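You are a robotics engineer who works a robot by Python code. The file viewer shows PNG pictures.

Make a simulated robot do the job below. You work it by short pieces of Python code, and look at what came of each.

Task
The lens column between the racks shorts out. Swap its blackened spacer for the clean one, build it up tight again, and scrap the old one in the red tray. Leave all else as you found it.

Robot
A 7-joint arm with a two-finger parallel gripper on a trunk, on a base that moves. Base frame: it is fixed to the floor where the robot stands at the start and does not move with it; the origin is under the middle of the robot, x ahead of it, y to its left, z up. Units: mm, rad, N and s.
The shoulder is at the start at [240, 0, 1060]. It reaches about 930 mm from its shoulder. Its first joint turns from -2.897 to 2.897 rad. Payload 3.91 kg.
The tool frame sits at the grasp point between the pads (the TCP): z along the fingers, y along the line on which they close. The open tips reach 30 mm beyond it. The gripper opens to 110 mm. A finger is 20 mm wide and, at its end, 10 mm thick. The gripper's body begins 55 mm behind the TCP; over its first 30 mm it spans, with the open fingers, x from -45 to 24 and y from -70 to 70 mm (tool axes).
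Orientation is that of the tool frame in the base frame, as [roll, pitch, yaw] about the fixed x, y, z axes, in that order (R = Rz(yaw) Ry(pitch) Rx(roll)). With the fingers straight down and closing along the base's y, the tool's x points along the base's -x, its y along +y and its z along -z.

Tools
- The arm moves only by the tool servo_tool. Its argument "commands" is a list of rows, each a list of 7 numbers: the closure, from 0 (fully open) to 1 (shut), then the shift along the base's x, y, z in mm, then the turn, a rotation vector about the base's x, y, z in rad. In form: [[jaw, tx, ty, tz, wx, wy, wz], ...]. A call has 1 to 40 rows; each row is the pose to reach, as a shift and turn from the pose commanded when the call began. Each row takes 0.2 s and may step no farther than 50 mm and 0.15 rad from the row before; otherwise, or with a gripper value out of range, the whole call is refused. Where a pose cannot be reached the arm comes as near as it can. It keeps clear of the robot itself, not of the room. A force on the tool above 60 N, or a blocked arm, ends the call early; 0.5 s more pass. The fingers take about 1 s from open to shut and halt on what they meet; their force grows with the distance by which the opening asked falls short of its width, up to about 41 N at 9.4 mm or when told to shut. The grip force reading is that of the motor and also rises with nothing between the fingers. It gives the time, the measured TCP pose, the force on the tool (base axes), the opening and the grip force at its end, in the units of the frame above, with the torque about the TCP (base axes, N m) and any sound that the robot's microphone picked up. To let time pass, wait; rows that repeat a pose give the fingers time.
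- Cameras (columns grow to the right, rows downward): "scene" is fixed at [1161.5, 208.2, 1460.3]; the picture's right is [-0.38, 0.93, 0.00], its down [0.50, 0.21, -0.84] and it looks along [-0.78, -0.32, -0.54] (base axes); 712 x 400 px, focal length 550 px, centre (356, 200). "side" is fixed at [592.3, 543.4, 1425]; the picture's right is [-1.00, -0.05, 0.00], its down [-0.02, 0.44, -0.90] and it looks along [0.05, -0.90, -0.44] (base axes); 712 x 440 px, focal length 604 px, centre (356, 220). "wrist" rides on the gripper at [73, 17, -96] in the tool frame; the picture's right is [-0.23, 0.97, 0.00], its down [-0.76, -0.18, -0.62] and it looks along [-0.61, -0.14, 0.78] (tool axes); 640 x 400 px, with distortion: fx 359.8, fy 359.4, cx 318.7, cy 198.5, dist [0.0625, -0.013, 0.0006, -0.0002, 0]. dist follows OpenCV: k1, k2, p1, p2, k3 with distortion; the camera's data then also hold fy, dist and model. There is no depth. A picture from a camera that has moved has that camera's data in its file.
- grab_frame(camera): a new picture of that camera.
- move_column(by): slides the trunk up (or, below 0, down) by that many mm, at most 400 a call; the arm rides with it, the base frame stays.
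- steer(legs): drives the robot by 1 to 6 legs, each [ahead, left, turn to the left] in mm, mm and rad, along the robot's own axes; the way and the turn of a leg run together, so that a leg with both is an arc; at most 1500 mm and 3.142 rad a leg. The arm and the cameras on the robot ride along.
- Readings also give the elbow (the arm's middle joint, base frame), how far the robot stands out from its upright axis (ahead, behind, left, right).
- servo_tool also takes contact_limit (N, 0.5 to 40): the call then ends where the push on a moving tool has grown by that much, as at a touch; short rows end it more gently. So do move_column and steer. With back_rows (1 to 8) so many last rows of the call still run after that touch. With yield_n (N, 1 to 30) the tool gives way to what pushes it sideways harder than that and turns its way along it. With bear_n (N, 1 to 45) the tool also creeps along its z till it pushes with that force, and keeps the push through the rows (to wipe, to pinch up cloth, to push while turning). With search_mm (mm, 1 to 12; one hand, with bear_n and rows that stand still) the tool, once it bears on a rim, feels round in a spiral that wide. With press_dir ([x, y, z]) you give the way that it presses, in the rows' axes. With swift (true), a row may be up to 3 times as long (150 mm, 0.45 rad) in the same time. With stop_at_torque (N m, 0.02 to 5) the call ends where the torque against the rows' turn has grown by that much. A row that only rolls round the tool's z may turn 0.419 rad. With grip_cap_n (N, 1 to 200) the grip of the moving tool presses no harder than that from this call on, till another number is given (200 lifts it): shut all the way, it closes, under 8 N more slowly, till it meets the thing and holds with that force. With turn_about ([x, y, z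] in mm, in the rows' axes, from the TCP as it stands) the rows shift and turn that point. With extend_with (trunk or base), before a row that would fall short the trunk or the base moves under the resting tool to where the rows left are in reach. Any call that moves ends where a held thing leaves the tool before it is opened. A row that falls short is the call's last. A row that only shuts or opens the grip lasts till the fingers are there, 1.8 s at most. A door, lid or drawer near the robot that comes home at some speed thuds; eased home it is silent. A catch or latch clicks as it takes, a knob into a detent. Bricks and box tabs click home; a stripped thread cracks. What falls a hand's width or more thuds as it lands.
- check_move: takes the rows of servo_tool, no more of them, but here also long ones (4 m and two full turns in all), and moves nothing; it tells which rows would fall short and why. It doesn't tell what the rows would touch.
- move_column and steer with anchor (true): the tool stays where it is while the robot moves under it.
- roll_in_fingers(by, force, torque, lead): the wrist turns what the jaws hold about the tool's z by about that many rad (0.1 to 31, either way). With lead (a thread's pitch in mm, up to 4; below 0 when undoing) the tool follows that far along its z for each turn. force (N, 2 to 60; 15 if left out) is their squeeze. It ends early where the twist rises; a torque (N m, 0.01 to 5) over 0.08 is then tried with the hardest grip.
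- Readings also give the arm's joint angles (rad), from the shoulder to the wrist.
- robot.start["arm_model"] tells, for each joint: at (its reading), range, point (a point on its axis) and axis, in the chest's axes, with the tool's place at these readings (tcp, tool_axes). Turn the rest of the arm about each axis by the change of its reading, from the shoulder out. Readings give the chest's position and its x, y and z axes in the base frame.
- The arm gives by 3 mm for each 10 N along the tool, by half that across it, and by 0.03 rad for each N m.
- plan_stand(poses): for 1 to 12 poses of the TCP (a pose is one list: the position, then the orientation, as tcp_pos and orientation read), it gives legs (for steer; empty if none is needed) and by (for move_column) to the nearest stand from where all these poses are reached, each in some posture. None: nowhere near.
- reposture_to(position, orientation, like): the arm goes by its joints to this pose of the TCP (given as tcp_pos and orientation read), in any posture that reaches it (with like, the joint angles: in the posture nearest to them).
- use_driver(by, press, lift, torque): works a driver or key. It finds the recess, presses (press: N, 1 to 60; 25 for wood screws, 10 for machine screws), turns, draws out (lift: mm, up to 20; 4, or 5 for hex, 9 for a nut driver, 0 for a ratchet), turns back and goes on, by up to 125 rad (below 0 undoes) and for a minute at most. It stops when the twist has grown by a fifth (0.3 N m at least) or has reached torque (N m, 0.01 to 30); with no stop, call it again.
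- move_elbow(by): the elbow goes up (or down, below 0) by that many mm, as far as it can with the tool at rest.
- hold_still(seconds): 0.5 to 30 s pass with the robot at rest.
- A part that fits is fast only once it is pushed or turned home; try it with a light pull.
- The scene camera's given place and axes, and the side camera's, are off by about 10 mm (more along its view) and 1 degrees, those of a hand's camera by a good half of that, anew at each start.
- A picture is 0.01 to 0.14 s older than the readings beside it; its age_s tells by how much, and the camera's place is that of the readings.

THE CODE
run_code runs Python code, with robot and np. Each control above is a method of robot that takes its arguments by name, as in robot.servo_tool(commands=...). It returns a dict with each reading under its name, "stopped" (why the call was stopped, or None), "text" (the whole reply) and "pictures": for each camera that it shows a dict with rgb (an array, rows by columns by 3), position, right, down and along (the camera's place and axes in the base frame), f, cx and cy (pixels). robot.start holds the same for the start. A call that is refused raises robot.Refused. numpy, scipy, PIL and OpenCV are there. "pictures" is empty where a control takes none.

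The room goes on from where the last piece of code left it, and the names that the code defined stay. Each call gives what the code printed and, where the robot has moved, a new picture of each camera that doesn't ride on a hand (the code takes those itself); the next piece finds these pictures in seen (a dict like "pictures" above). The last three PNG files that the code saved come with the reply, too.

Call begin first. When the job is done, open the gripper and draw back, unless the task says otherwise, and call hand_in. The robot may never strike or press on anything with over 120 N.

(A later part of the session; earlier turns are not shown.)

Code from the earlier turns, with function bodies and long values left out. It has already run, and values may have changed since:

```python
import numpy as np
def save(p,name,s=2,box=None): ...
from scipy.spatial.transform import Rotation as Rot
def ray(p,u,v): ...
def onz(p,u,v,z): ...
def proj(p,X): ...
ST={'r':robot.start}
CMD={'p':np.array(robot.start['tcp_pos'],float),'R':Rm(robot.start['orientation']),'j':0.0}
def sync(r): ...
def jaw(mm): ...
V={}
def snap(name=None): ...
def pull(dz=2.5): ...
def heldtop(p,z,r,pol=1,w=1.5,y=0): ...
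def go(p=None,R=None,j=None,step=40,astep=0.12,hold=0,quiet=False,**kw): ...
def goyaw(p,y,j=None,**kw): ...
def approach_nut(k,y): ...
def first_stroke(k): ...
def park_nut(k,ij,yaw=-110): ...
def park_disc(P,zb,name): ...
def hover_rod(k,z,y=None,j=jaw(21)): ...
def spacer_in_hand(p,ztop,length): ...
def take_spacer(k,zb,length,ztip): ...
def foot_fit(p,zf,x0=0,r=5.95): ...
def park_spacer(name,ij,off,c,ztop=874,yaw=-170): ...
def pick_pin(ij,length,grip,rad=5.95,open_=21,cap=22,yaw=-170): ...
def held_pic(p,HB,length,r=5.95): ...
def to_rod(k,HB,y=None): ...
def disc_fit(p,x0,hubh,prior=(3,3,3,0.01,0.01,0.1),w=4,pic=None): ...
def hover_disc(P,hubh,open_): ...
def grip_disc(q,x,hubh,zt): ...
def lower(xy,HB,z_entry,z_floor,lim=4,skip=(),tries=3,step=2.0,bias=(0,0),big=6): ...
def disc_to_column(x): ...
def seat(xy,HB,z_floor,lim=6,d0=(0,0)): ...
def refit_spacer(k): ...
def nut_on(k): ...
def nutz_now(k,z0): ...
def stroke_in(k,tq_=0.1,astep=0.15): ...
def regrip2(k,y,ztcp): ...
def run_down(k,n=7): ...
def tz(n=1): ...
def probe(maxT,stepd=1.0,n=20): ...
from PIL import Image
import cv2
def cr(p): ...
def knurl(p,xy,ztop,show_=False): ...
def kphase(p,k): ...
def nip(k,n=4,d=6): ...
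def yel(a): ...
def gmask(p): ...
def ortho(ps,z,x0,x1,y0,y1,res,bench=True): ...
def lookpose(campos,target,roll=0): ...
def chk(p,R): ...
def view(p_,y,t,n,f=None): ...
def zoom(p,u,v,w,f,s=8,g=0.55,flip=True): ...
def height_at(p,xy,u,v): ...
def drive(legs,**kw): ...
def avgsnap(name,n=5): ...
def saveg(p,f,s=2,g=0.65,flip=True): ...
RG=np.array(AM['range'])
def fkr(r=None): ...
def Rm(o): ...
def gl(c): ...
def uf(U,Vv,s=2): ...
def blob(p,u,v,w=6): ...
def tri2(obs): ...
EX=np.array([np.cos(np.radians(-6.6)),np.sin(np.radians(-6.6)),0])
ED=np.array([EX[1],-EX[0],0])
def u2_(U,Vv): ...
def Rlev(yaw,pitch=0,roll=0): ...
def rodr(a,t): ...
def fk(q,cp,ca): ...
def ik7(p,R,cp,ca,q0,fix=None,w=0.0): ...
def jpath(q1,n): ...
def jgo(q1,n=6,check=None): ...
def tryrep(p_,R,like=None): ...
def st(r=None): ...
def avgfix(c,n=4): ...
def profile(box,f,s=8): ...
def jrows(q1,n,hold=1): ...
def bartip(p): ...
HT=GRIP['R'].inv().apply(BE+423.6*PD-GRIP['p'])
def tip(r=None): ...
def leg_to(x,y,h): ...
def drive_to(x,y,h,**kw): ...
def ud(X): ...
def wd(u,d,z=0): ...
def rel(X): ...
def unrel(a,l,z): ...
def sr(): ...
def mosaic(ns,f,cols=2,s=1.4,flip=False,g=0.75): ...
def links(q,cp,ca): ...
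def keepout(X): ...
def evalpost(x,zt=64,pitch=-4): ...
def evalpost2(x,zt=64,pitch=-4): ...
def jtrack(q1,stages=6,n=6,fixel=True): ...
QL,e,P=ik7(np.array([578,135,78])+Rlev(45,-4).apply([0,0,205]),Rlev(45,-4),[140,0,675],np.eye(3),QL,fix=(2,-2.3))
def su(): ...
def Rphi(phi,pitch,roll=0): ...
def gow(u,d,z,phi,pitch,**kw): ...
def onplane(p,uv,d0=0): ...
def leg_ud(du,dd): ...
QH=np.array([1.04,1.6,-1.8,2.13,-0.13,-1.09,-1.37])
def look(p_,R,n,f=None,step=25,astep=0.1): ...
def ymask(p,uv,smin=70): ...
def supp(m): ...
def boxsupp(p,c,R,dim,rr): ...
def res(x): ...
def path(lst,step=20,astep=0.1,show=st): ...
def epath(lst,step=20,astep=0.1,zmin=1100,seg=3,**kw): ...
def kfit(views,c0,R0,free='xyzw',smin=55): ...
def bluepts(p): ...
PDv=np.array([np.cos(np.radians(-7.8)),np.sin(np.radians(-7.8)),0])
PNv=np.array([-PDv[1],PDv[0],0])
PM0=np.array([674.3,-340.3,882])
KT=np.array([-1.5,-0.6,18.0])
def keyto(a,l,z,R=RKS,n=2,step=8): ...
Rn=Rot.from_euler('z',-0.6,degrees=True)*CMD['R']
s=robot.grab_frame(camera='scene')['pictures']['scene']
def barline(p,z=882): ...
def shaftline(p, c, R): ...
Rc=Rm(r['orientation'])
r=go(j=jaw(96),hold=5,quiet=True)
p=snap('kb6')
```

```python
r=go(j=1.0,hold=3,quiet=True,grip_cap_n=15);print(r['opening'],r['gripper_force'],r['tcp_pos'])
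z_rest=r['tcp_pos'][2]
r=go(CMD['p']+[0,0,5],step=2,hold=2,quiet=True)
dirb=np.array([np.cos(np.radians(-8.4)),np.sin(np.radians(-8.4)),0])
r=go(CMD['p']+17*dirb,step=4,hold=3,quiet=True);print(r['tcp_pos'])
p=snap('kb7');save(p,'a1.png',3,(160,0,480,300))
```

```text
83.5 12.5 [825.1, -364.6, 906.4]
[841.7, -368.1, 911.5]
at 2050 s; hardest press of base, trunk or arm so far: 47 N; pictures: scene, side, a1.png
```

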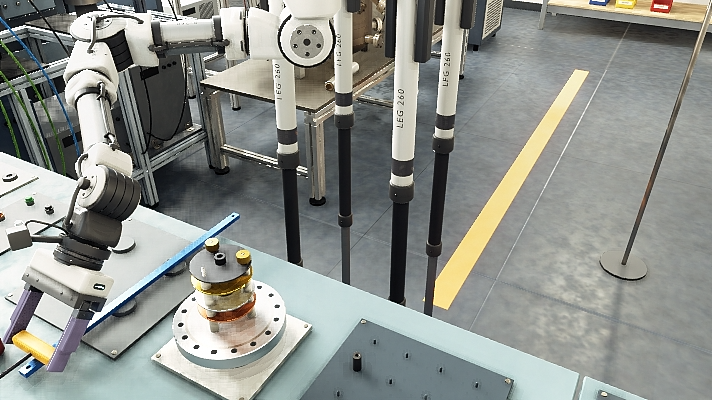

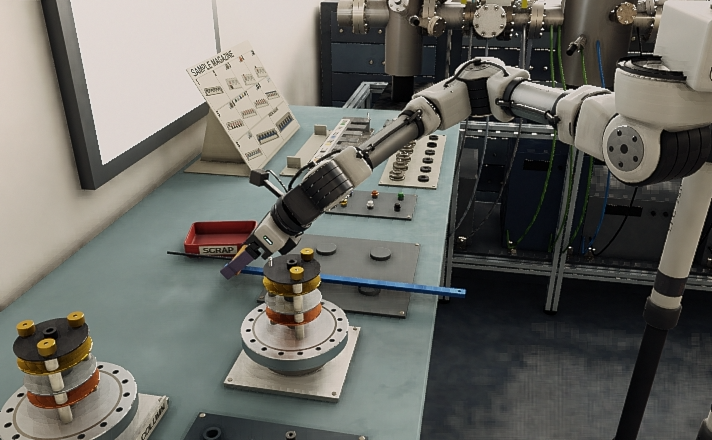

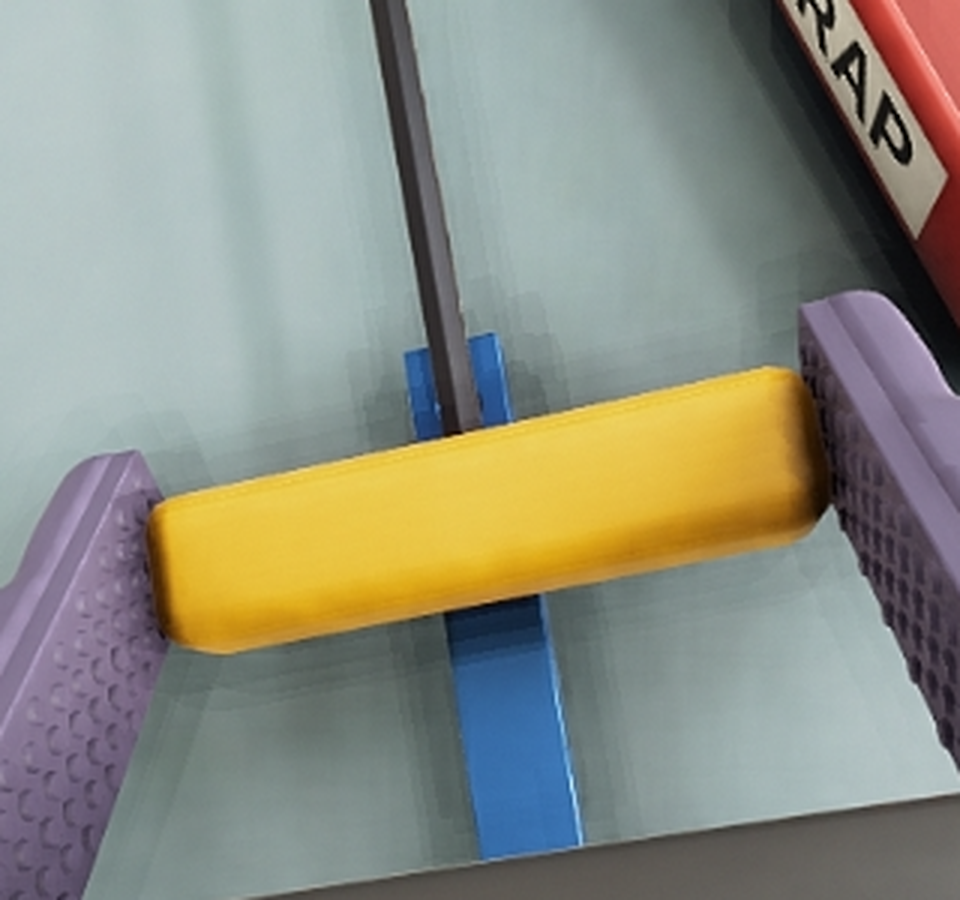

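```python
r=go(CMD['p']+[0,0,-4.8],step=1.2,hold=3,quiet=True);print(r['tcp_pos'],z_rest)
r=go(j=jaw(100),hold=5,quiet=True);print(r['opening'],r['tcp_pos'])
p=snap('kb8');save(p,'a1.png',3,(160,0,480,300))
r=go(CMD['p']-CMD['R'].apply([0,0,45])+[0,0,10],step=6,hold=2,quiet=True);st()
p=snap('kb9');save(p,'w1.png',2)
```

```text
[842.5, -368.4, 907.0] 906.4
100.4 [842.5, -368.4, 907.0]
tcp [809.6, -362.8, 946.6] q [ 1.03  1.67 -1.83  2.03  0.7  -0.97 -1.76] elbow [ 406. -577. 1185.] wrist [ 660. -340. 1086.] chest z 1158.5
at 2055 s; hardest press of base, trunk or arm so far: 47 N; pictures: scene, side, a1.png, w1.png
```

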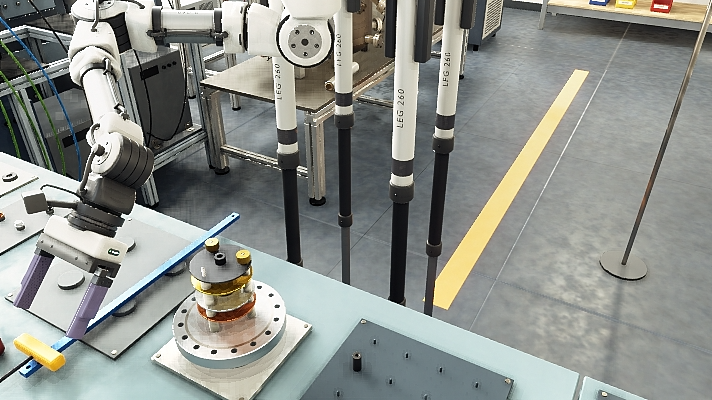

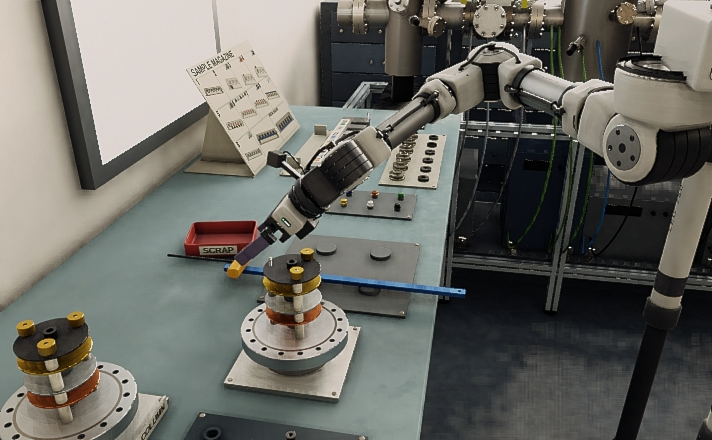

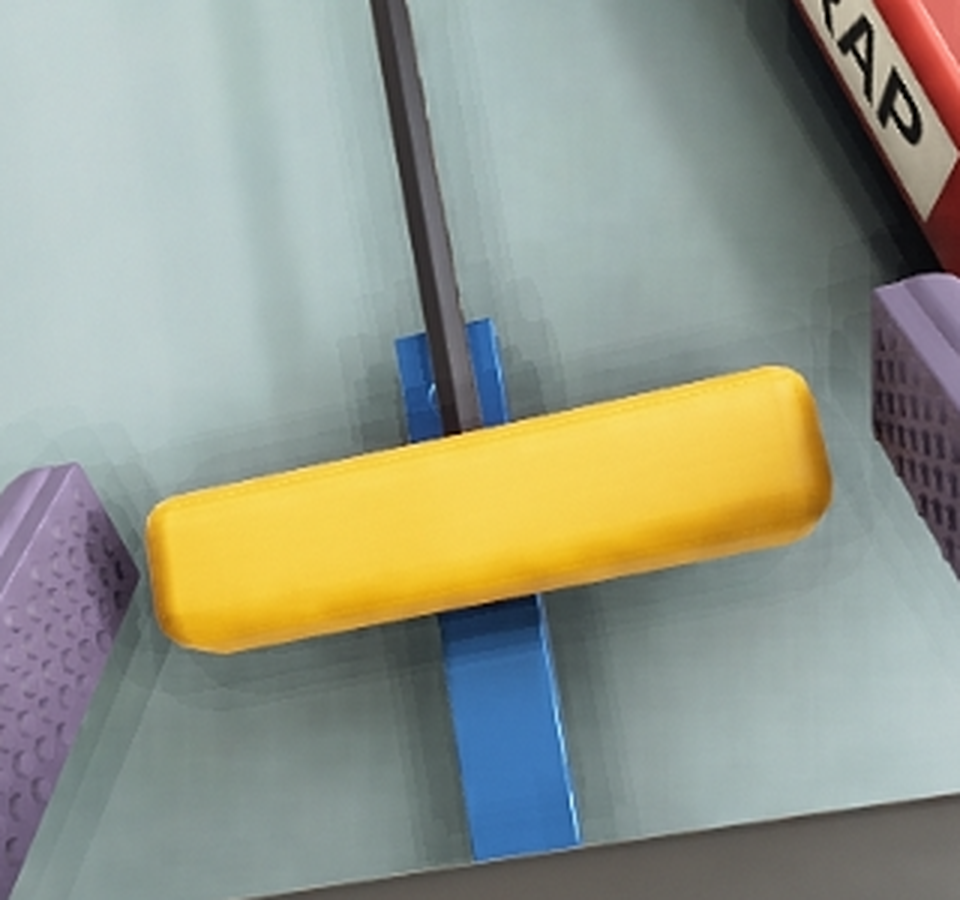

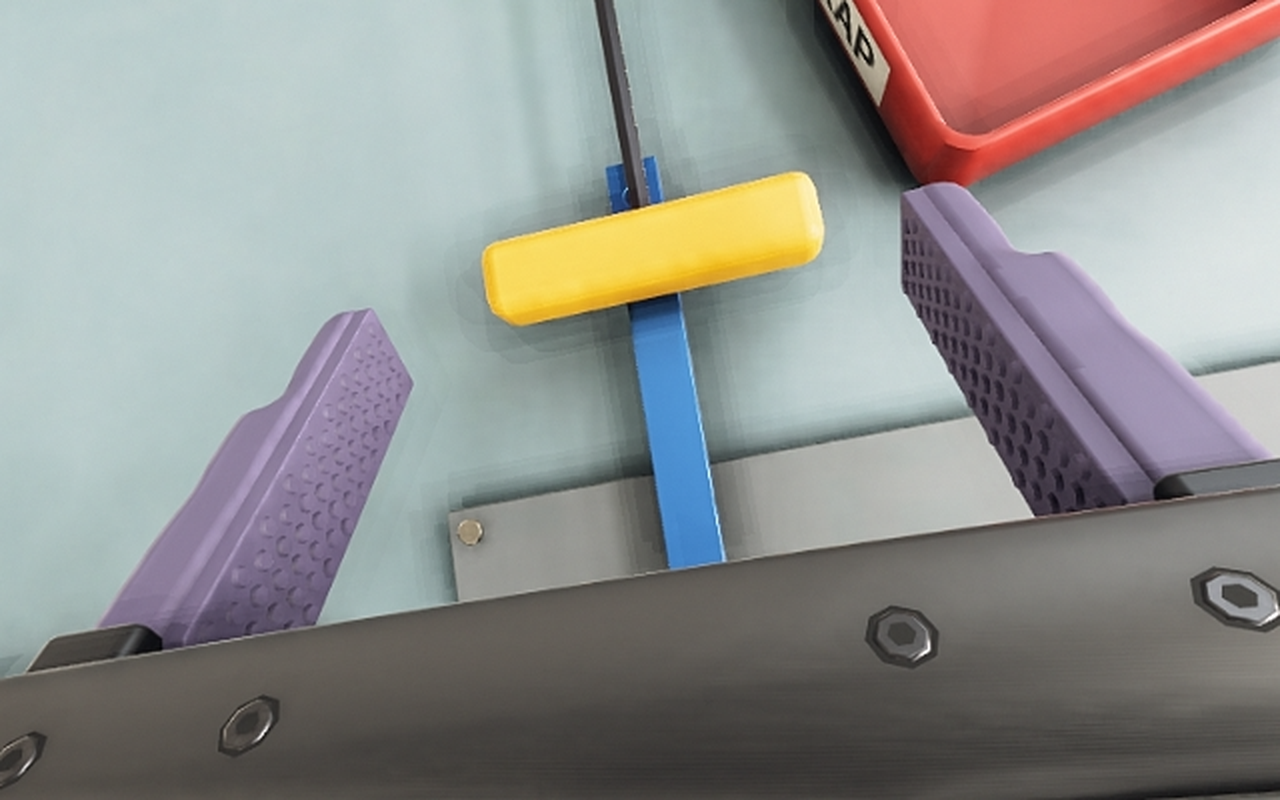

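```python
print([ (j['range']) for j in robot.start['arm_model']['joints']] if 'joints' in robot.start['arm_model'] else robot.start['arm_model'].keys())
print(QL,QH,HT)
h=np.radians(-141.6);ax=[[np.cos(h),np.sin(h),0],[-np.sin(h),np.cos(h),0],[0,0,1]]
P,A,t,M=fk(np.array(QL),np.array([141*np.cos(h),141*np.sin(h),700]),ax)
for i,x in enumerate(list(P)+[t]): print(i,np.round([x@EX,x@ED,x[2]]))
print(M[:,2]@EX,M[:,2]@ED,M[2,2],M[:,0])
for k,f in [('u2','a1.png'),('m1','a2.png')]:
    a=V[k]['rgb'].astype(float);Image.fromarray((255*(a/255)**0.55).astype(np.uint8)).resize((1280,800),Image.LANCZOS).save(f)
```

```text
dict_keys(['at', 'range', 'point', 'axis', 'slides', 'tcp', 'tool_axes'])
[ 0.145146    0.72955028 -2.3         0.71509503 -1.51756279 -0.98070735
 -0.181389  ] [ 1.04  1.6  -1.8   2.13 -0.13 -1.09 -1.37] [-34.50773294   0.37315784 397.32425791]
0 [-170.  170.  800.]
1 [-170.  170.  700.]
2 [-228.  213.  619.]
3 [-333.  324.  416.]
4 [-351.  383.  312.]
5 [-314.  505.  103.]
6 [-314.  575.   98.]
7 [-314.  709.   89.]
5.999999526771878e-08 0.9975642483774821 -0.06975650764670523 [-0.00801755 -0.06929418  0.99756425]
at 2055 s; hardest press of base, trunk or arm so far: 47 N; pictures: a1.png, a2.png
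```

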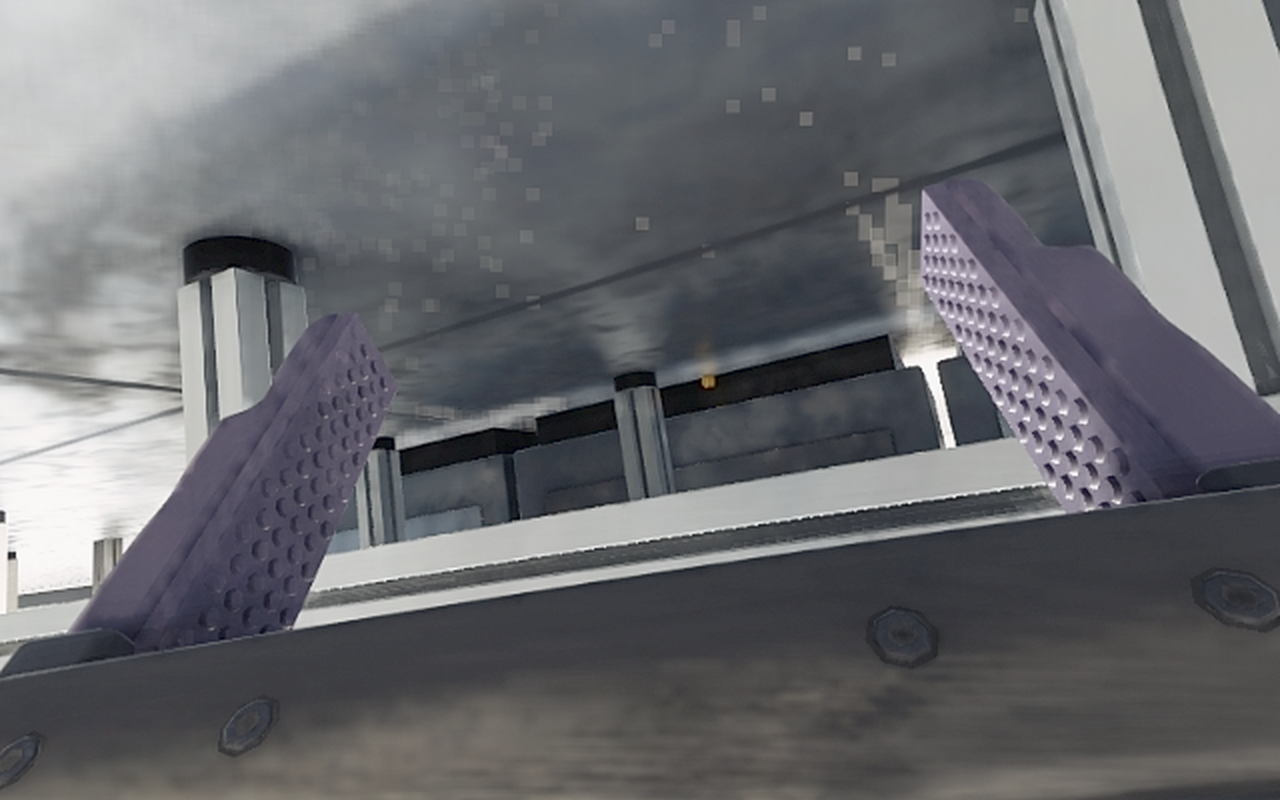

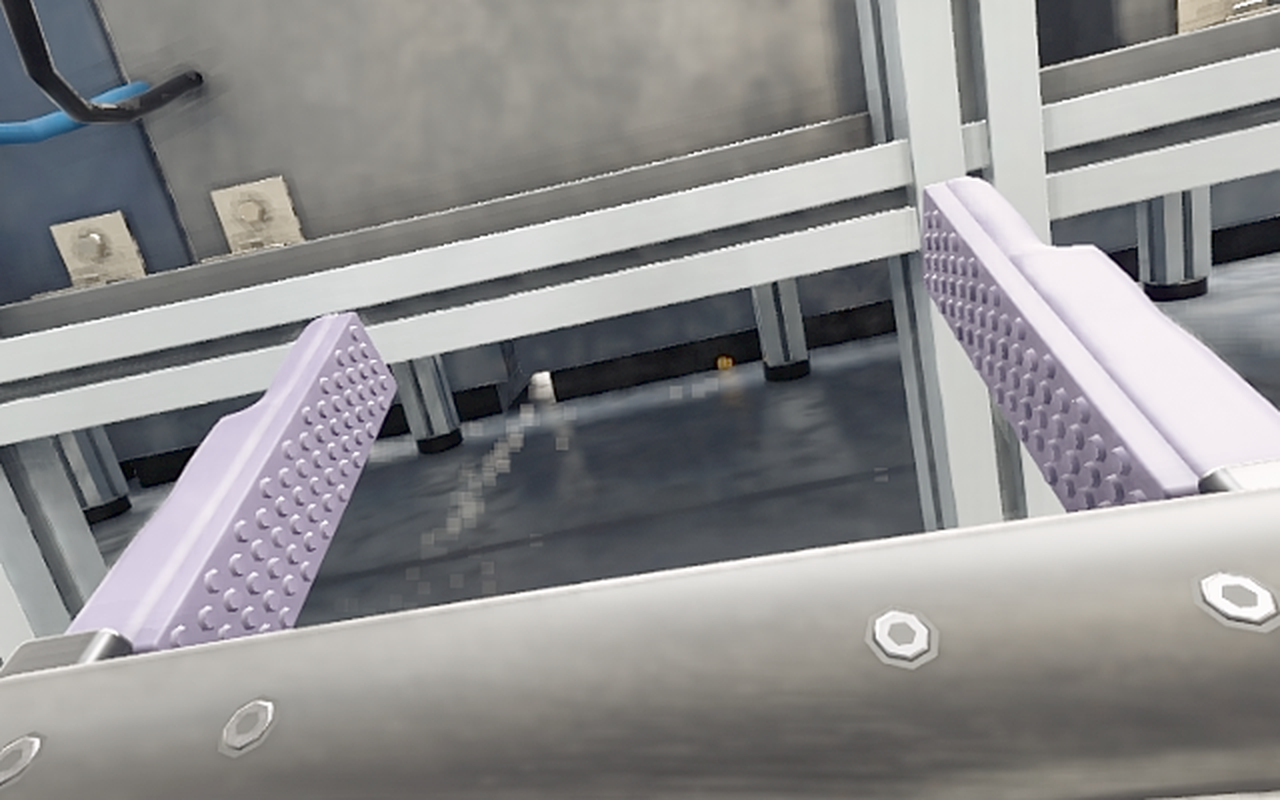

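```python
ok=epath([([760,-355,1120],Rlev(-8,-25)),([830,-355,1160],Rlev(-8,0))],step=20,zmin=1100)
r=drive([leg_to(-520,-250,-8.0)]);sr()
r=robot.move_column(by=-150.);sync(r);sr()
RG8=Rlev(-8.4,8)
ok=epath([([400,-302,930],Rlev(-8.4,0))],step=15,zmin=900);sr()
p=snap('g8a');save(p,'w1.png',2)
```

```text
tcp [761.4, -352.9, 1120.8] q [ 1.24  1.82 -1.53  2.32  0.64 -1.07 -1.66] elbow [ 338. -595. 1249.] wrist [ 576. -327. 1207.] chest z 1158.5  
tcp [829.5, -353.1, 1160.0] q [ 1.11  1.62 -1.59  2.17  0.01 -1.07 -1.52] elbow [ 381. -590. 1177.] wrist [ 626. -325. 1161.] chest z 1158.5  
base [-516.3, -246.0, -0.145] tcp [315.2, -380.1, 1161.7] elbow [-132.2, -610.2, 1176.6] stop None
q [ 1.11  1.62 -1.59  2.17  0.01 -1.07 -1.52] sh [ 239.    0. 1159.] el [ 430. -306. 1178.] wr [ 637.  -11. 1162.] tcp [ 842.  -13. 1160.] tip(u,d,z) [ 1064. -1178.  1125.]  
q [ 1.11  1.62 -1.59  2.17  0.02 -1.07 -1.52] sh [ 240.   -0. 1009.] el [ 431. -307. 1027.] wr [ 639.  -11. 1012.] tcp [ 844.  -13. 1011.] tip(u,d,z) [ 1065. -1177.   974.]  
tcp [400.8, -301.3, 932.0] q [ 0.78  1.47 -1.7   1.87 -0.18 -1.11 -1.46] elbow [ -35. -546.  970.] wrist [ 198. -272.  931.] chest z 1009.4  
q [ 0.78  1.47 -1.7   1.87 -0.18 -1.11 -1.46] sh [ 240.   -0. 1009.] el [ 520. -227.  970.] wr [711.  77. 931.] tcp [916.  77. 932.] tip(u,d,z) [ 1141. -1268.   898.]
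at 2071 s; hardest press of base, trunk or arm so far: 47 N; pictures: scene, side, w1.png
```

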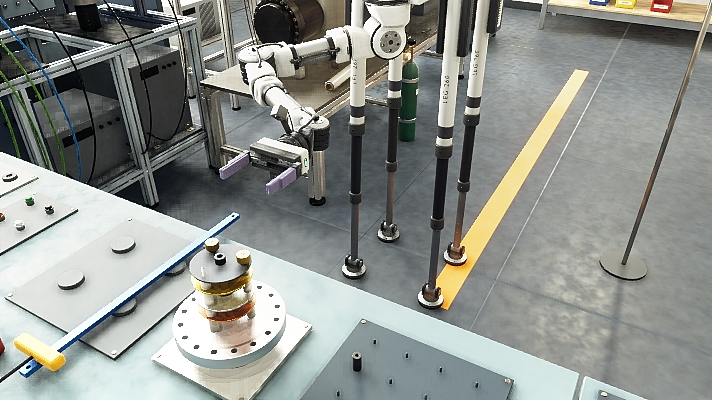

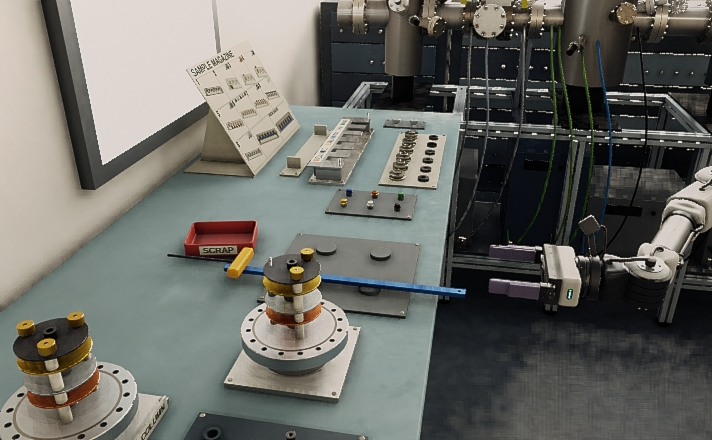

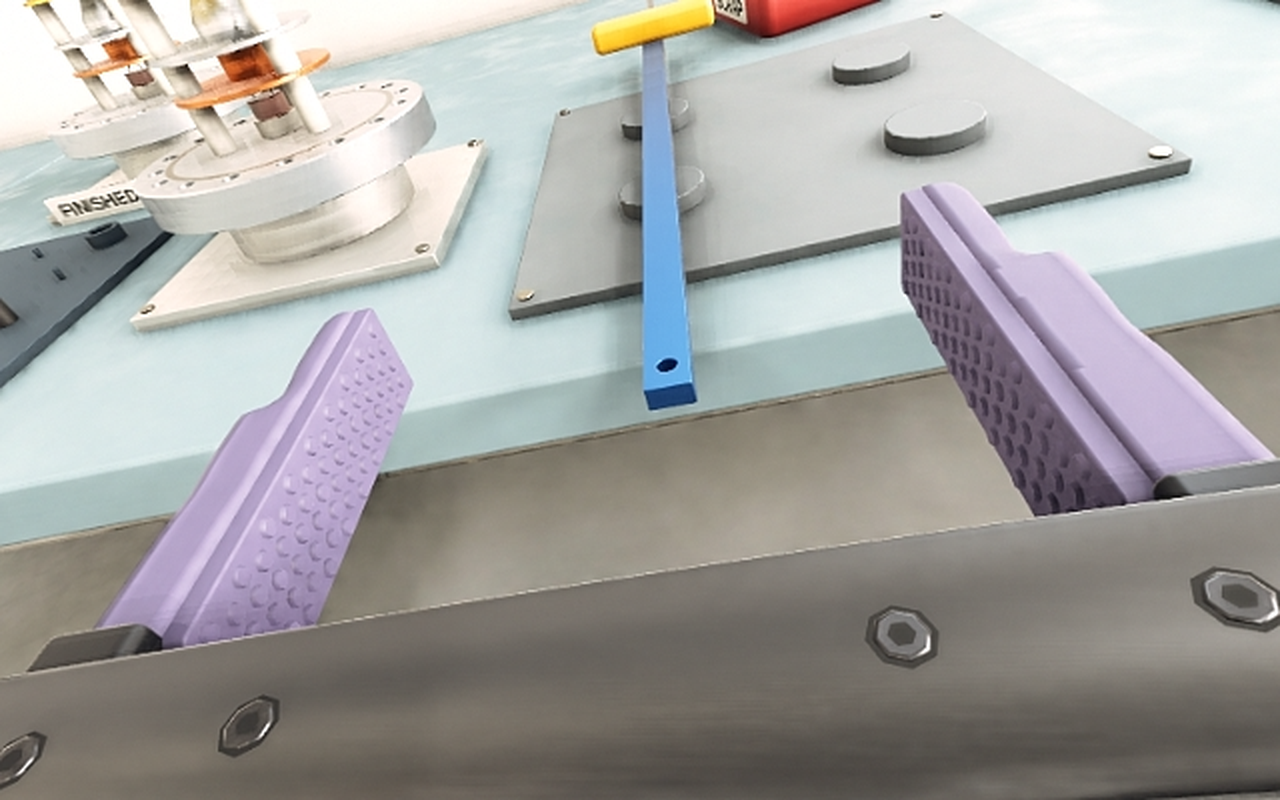

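```python
r=go([425,-304,895],RG8,jaw(40),step=10,astep=0.05,hold=3,quiet=True);sr()
p=snap('g8b');save(p,'w1.png',3,(200,0,440,300))
def bline(p,z=882):
    a=p['rgb'].astype(int);m=(a[...,2]-a[...,0]>45)&(a[...,2]>70)&(a[...,2]-a[...,1]>20);out=[]
    for v in range(0,260):
        k=np.nonzero(m[v,290:380])[0]
        if len(k)>6 and k.max()-k.min()<len(k)+3:
            L_=onz(p,290+k.min()-.5,v,z);R_=onz(p,290+k.max()+.5,v,z);c=(L_+R_)/2;out.append(((c-PM0)@PDv,(c-PM0)@PNv,(L_-R_)@PNv))
    out=np.array(out);k=(out[:,0]>-192)&(out[:,0]<120)&(out[:,2]>12.5)&(out[:,2]<16.5);c=np.polyfit(out[k,0]+200,out[k,1],1);print('l(-200) %.2f yaw %.2f width %.2f'%(c[1],-7.8+np.degrees(c[0]),out[k,2].mean()),k.sum(),out[k,0].max().round());return c
for k in ['g8a','g8b']: bline(V[k])
print(onz(V['g8a'],667/2,365/2,882),onz(V['g8a'],668/2,386/2,882))
```

```text
q [ 0.73  1.36 -1.76  1.72 -0.48 -1.07 -1.32] sh [ 240.   -0. 1009.] el [ 525. -208.  928.] wr [737.  78. 867.] tcp [940.  78. 895.] tip(u,d,z) [ 1166. -1268.   917.]  
l(-200) 1.76 yaw -8.55 width 14.48 116 27.0
l(-200) 3.78 yaw -8.61 width 14.22 75 -25.0
[ 471.8 -311.   882. ] [ 462.  -309.5  882. ]
at 2073 s; hardest press of base, trunk or arm so far: 47 N; pictures: scene, side, w1.png
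```

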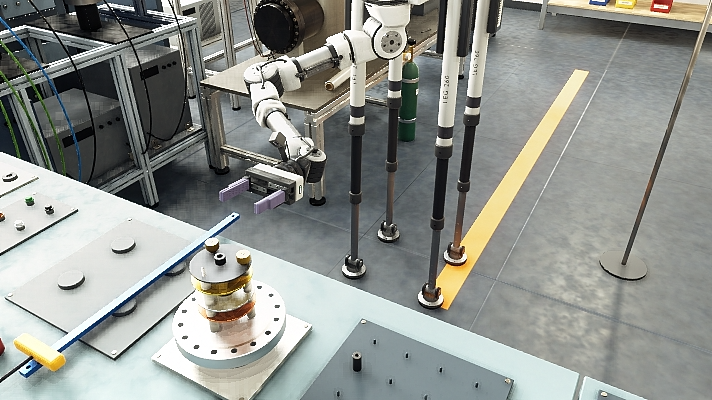

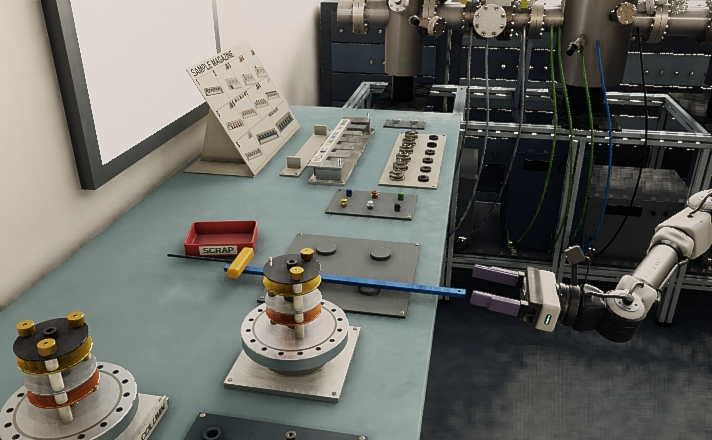

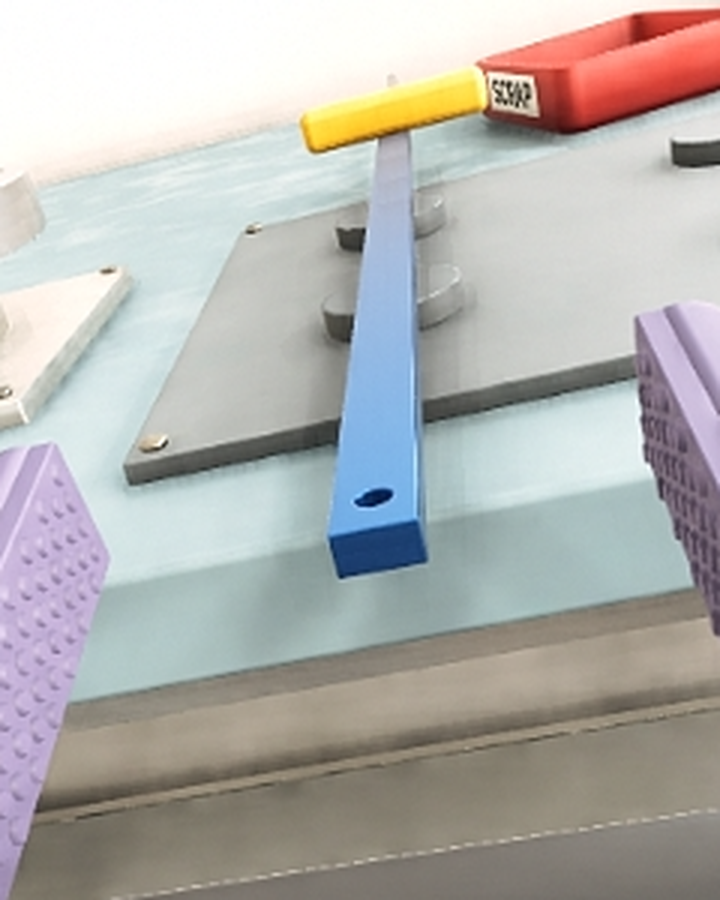

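```python
p=V['g8b'];E=onz(p,200+374/3-.33,527/3-.33,882);print(E,onz(p,200+374/3-.33,497/3-.33,882))
RG8=Rlev(-8.6,8);BD=np.array([np.cos(np.radians(-8.6)),np.sin(np.radians(-8.6)),0]);BN_=np.array([-BD[1],BD[0],0])
want=E+13*BD;want[2]=877
r=go(want-45*BD,RG8,jaw(26),step=8,hold=2,quiet=True)
r=go(want,RG8,step=6,hold=3,quiet=True,contact_limit=4);print(r['tcp_pos'],want,np.degrees((Rm(r['orientation'])*RG8.inv()).as_rotvec()).round(2),r['opening'])
p=snap('g8c');bline(p);save(p,'w1.png',3,(200,0,440,300))
Rc=Rm(r['orientation']);t=np.array(r['tcp_pos']);print('tcp l',(t-PM0)@PNv,'a',(t-PM0)@PDv)
```

```text
[ 464.4 -307.6  882. ] [ 475. -309.  882.]
[476.6, -309.4, 876.6] [ 477.25383295 -309.54395946  877.        ] [ 0.04 -0.13  0.2 ] 30.6
l(-200) 2.32 yaw -8.88 width 14.26 87 -64.0
tcp l 3.783139600305674 a -200.06445924942435
at 2080 s; hardest press of base, trunk or arm so far: 47 N; pictures: scene, side, w1.png
```

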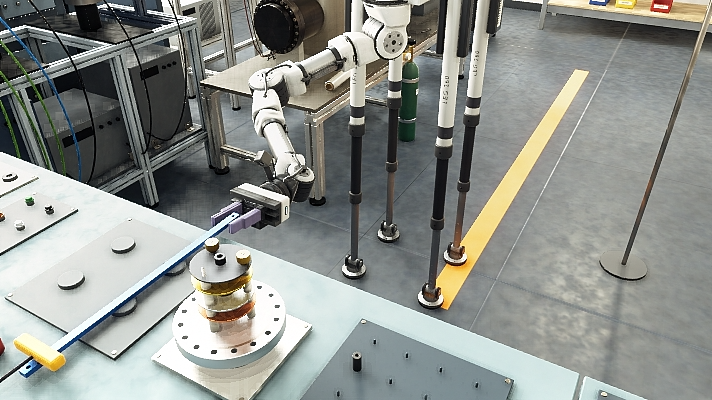

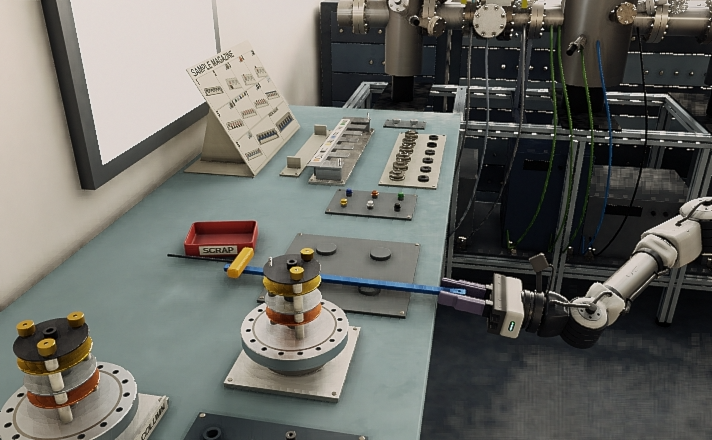

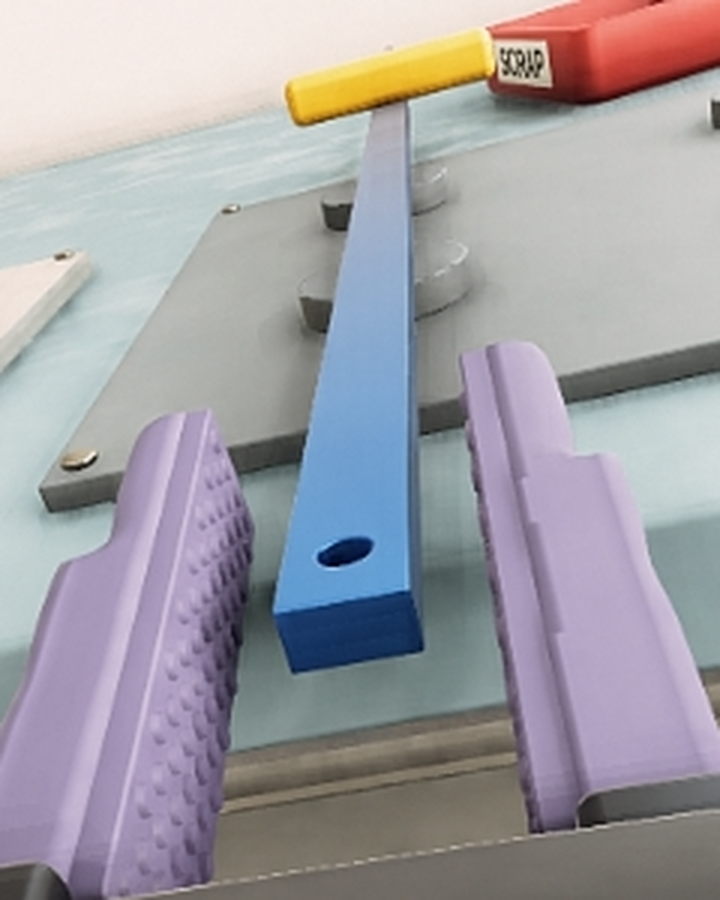

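```python
r=go(CMD['p']-1.3*BN_,Rot.from_euler('z',-0.35,degrees=True)*CMD['R'],jaw(22),hold=4,quiet=True);print(r['tcp_pos'],r['opening'])
p=snap('g8d');bline(p);t=np.array(r['tcp_pos']);print('tcp l',(t-PM0)@PNv,np.degrees((Rm(r['orientation'])*Rlev(0,8).inv()).as_rotvec()).round(2))
r=go(j=1.0,hold=6,quiet=True,grip_cap_n=5);print(r['opening'],r['gripper_force'],r['contact_force'])
r=go(j=1.0,hold=4,quiet=True,grip_cap_n=200);print(r['opening'],r['gripper_force'],r['contact_force'],r['ft_torque'])
p=snap('g8e');save(p,'w1.png',3,(200,0,440,300))
```

```text
[477.4, -309.3, 875.6] 21.4
l(-200) 3.17 yaw -8.63 width 14.05 85 -67.0
tcp l 3.9907868423002233 [ 0.02 -0.13 -8.91]
14.2 6.2 [0.5, 0.3, -0.6]
13.7 40.3 [-0.3, 0.1, -0.4] [-0.01, -0.01, 0.06]
at 2085 s; hardest press of base, trunk or arm so far: 47 N; pictures: scene, side, w1.png
```

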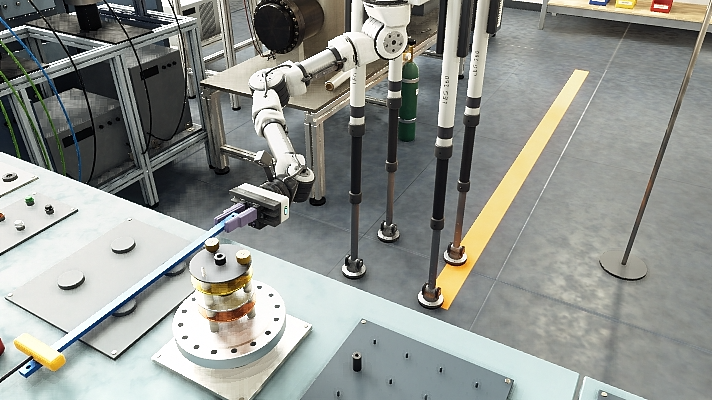

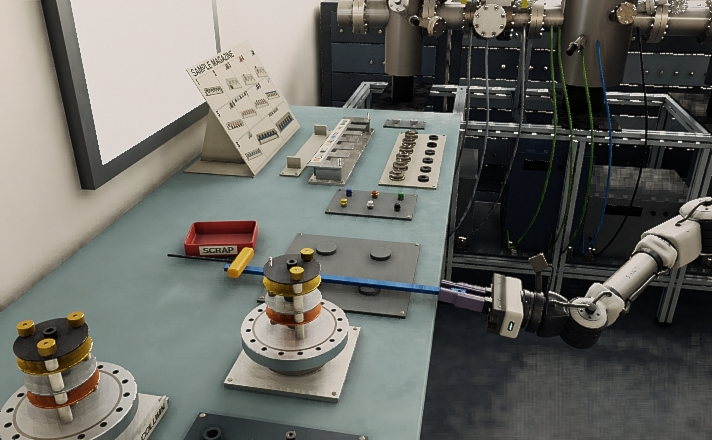

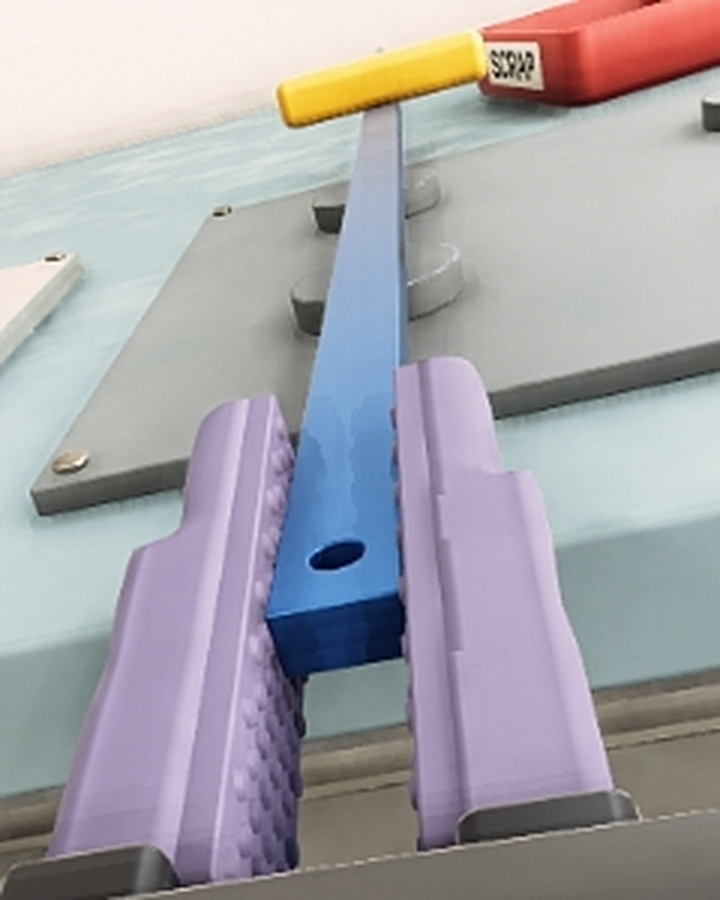

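```python
def hmon(p=None,pr=True):
    p=p or snap();a=p['rgb'][:90,260:400].astype(float);y=np.clip(((a[...,0]+a[...,1])/2-a[...,2])/(a[...,:2].max(2)+8)/0.45,0,1)*(a[...,1]>0.55*a[...,0])
    m=(y>0.6).astype(np.uint8);n,lab,stats,cen=cv2.connectedComponentsWithStats(m)
    if n<2: print('no handle');return None
    i=1+np.argmax(stats[1:,4]);mm=cv2.dilate((lab==i).astype(np.uint8),np.ones((3,3),np.uint8));w=y*mm;v,u=np.mgrid[:90,260:400];S=w.sum();cu,cv_=(w*u).sum()/S,(w*v).sum()/S
    C=np.cov(np.stack([u.ravel(),v.ravel()]),aweights=w.ravel());ev,evec=np.linalg.eigh(C);ang=np.degrees(np.arctan(evec[1,1]/evec[0,1]))
    out=np.array([cu,cv_,np.sqrt(12*ev[1]),np.sqrt(12*ev[0]),ang])
    if pr: print('handle u %.2f v %.2f len %.2f thick %.2f ang %.2f'%tuple(out))
    return out
r0=ST['r'];GP0=(np.array(r0['tcp_pos']),CMD['p'].copy(),CMD['R'],list(r0['robot x, y, heading']));Rg=Rm(r0['orientation'])
BDg=np.array([np.cos(np.radians(-8.85)),np.sin(np.radians(-8.85)),0]);Eg=np.array([464.4,-307.4,878])
HB_=Rg.inv().apply(Eg+424*BDg-GP0[0]);HK=Rg.inv().apply(Eg+(424+112)*BDg+[0,0,12]-GP0[0]);HH=Rg.inv().apply(Eg+(424-29)*BDg+[0,0,12]-GP0[0]);print(HB_,HK,HH)
p=snap();print(proj(p,GP0[0]+Rg.apply(HK)),proj(p,GP0[0]+Rg.apply(HH)));hmon(p)
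r=go(CMD['p']+[0,0,14],step=2,hold=3,quiet=True);print(r['tcp_pos'],r['ft_torque'],r.get('mean force'));hmon()
for i in range(3):
    r=robot.hold_still(seconds=10.);ST['r']=r;hmon()
print(r['ft_torque'],r['mean force'] if 'mean force' in r else r['contact_force'])
```

```text
[-55.68734209   0.08395483 407.0781853 ] [-59.63568251   0.06699395 519.64998603] [-39.7094804    0.07980664 380.06507888]
[326.85276597  18.30111207] [325.1318325   28.35136492]
handle u 326.91 v 26.42 len 70.51 thick 16.89 ang -14.38
[476.8, -310.9, 889.6] [0.03, 0.36, -0.01] [-0.37, -0.28, -1.36]
handle u 330.21 v 41.70 len 68.88 thick 16.45 ang -13.73
handle u 330.56 v 41.90 len 69.14 thick 16.44 ang -13.93
handle u 330.68 v 42.26 len 69.42 thick 16.32 ang -13.70
handle u 330.60 v 42.43 len 69.16 thick 16.41 ang -13.85
[0.06, 0.25, -0.02] [0.08, -0.01, -1.12]
at 2117 s; hardest press of base, trunk or arm so far: 47 N; pictures: scene, side
```

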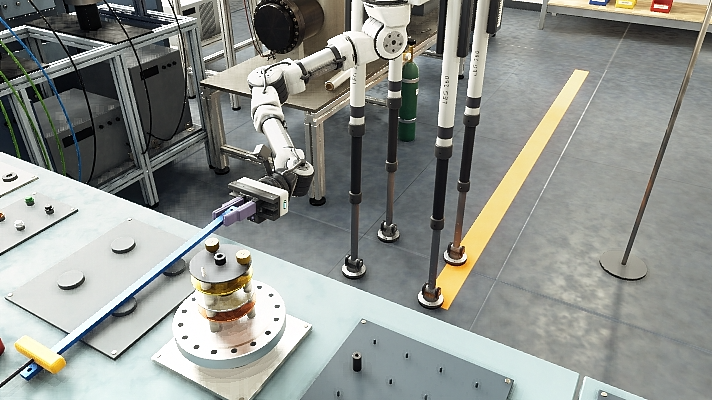

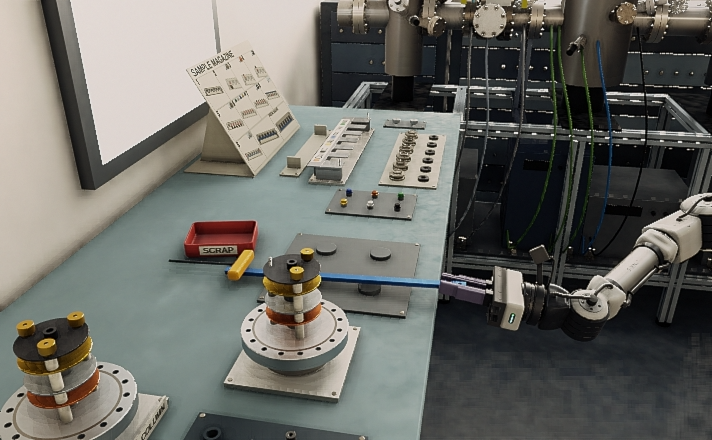

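```python
r=go(CMD['p']+[0,0,12],step=2,hold=3,quiet=True);print(r['tcp_pos'],r['ft_torque'],r.get('mean force'));hmon()
for i in range(2):
    r=robot.hold_still(seconds=10.);ST['r']=r;hmon()
print(r['ft_torque'],r['contact_force'],r['opening'],r['gripper_force'])
p=snap();save(p,'w1.png',3,(200,0,440,300))
```

```text
[477.3, -311.5, 902.8] [0.06, 0.36, 0.0] [0.08, 0.11, -1.37]
handle u 333.84 v 57.88 len 67.98 thick 15.74 ang -13.62
handle u 334.05 v 58.23 len 68.31 thick 15.87 ang -13.83
handle u 334.13 v 58.52 len 68.21 thick 15.90 ang -13.88
[0.05, 0.31, 0.01] [0.0, 0.5, -1.2] 13.7 40.4
at 2139 s; hardest press of base, trunk or arm so far: 47 N; pictures: scene, side, w1.png
```

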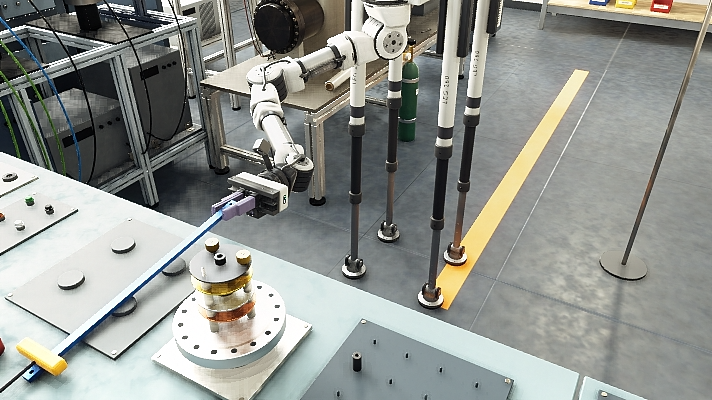

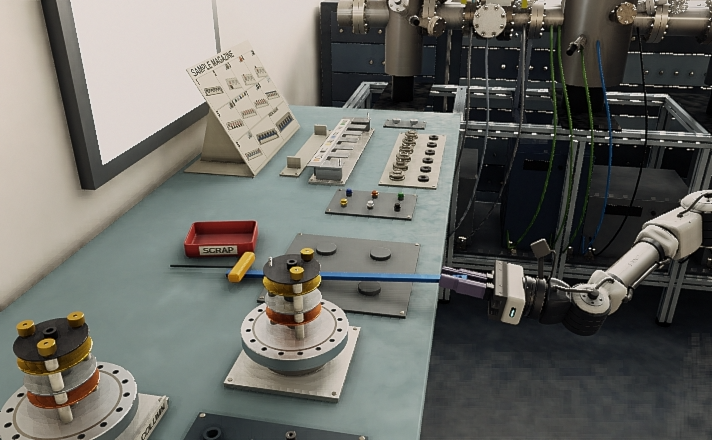

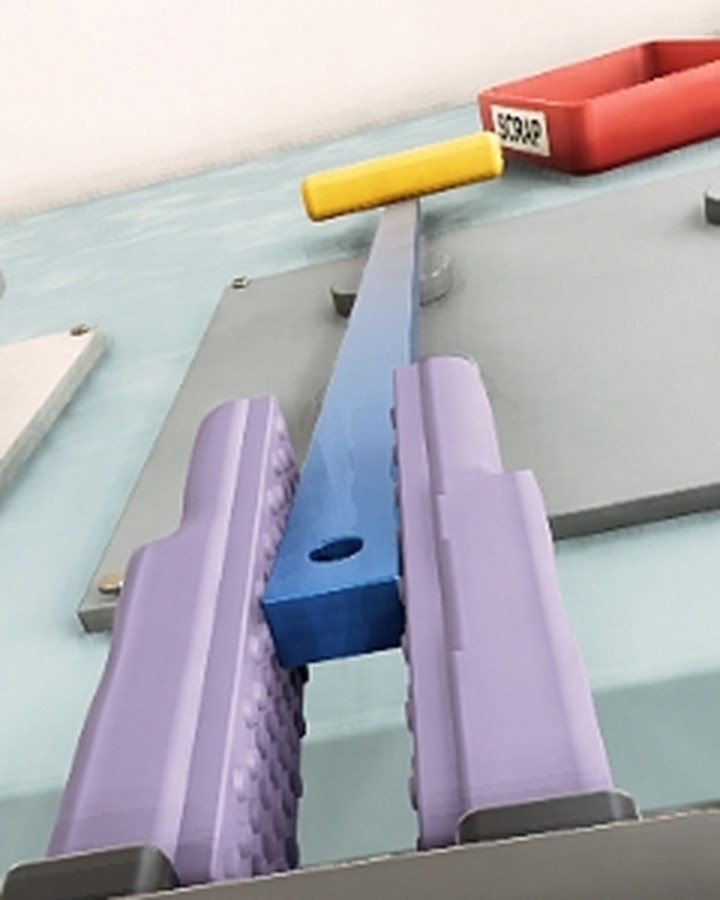

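```python
print(RG)
R13=Rot.from_rotvec(-np.radians(5.0)*BN_)*GP0[2]
print(R13.apply([0,0,1]))
r=go(GP0[1]+[0,0,0.5],R13,step=2,astep=0.007,hold=3,quiet=True);print(r['tcp_pos'],r['ft_torque'],r.get('mean force'));hmon()
r=go(j=jaw(26),hold=4,quiet=True);print(r['opening']);hmon()
p=snap('g8f');save(p,'w1.png',3,(200,0,440,300))
r=go(CMD['p']-75*BD,Rlev(-8.6,0),step=8,astep=0.03,hold=2,quiet=True);sr()
print(r['text'])
```

```text
[[-2.86234  2.86234]
 [-1.15192  2.16421]
 [-2.56563  2.56563]
 [ 0.03491  2.56563]
 [-2.86234  2.86234]
 [-2.00713  2.00713]
 [-3.00197  3.00197]]
[ 0.96249186 -0.15168116  0.22494944]
[476.3, -311.4, 876.3] [-0.02, -0.11, 0.0] [0.05, -0.1, 0.11]
handle u 334.13 v 58.88 len 68.44 thick 15.80 ang -13.42
25.7
handle u 333.00 v 55.16 len 67.98 thick 15.76 ang -13.41
q [ 0.76  1.38 -1.76  1.82 -0.31 -1.1  -1.41] sh [ 240.    0. 1009.] el [ 518. -218.  934.] wr [713.  81. 877.] tcp [918.  80. 878.] tip(u,d,z) [ 1144. -1269.   846.]  
clock: 2146.1
tcp_pos: [404.3, -299.5, 877.9]
orientation: [-0.408, -1.565, -2.882]
contact_force: [0.1, -0.5, 0.8]
mean force: [-0.57, 0.16, -0.32]
ft_torque: [-0.03, 0.0, 0.02]
opening: 25.7
gripper_force: 0.1
joint angles: [0.763, 1.381, -1.765, 1.819, -0.309, -1.101, -1.412]
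elbow: [-36.1, -537.3, 936.9]
joints allow a turn about the tool's z of: [6.283, -2.443]
trunk travel left (down, up): [-524.0, 158.0]
robot x, y, heading: [-516.7, -246.0, -0.145]
stands out: [949.0, 340.0, 340.0, 340.0]
chest position: [-378.5, -266.2, 1009.1]
chest axes: [[0.9896, -0.1441, 0.0], [0.1441, 0.9896, 0.0], [0.0, 0.0, 1.0]]
hardest press of base, trunk or arm so far: 47 N
stops so far: 4
at 2146 s; hardest press of base, trunk or arm so far: 47 N; pictures: scene, side, w1.png
```

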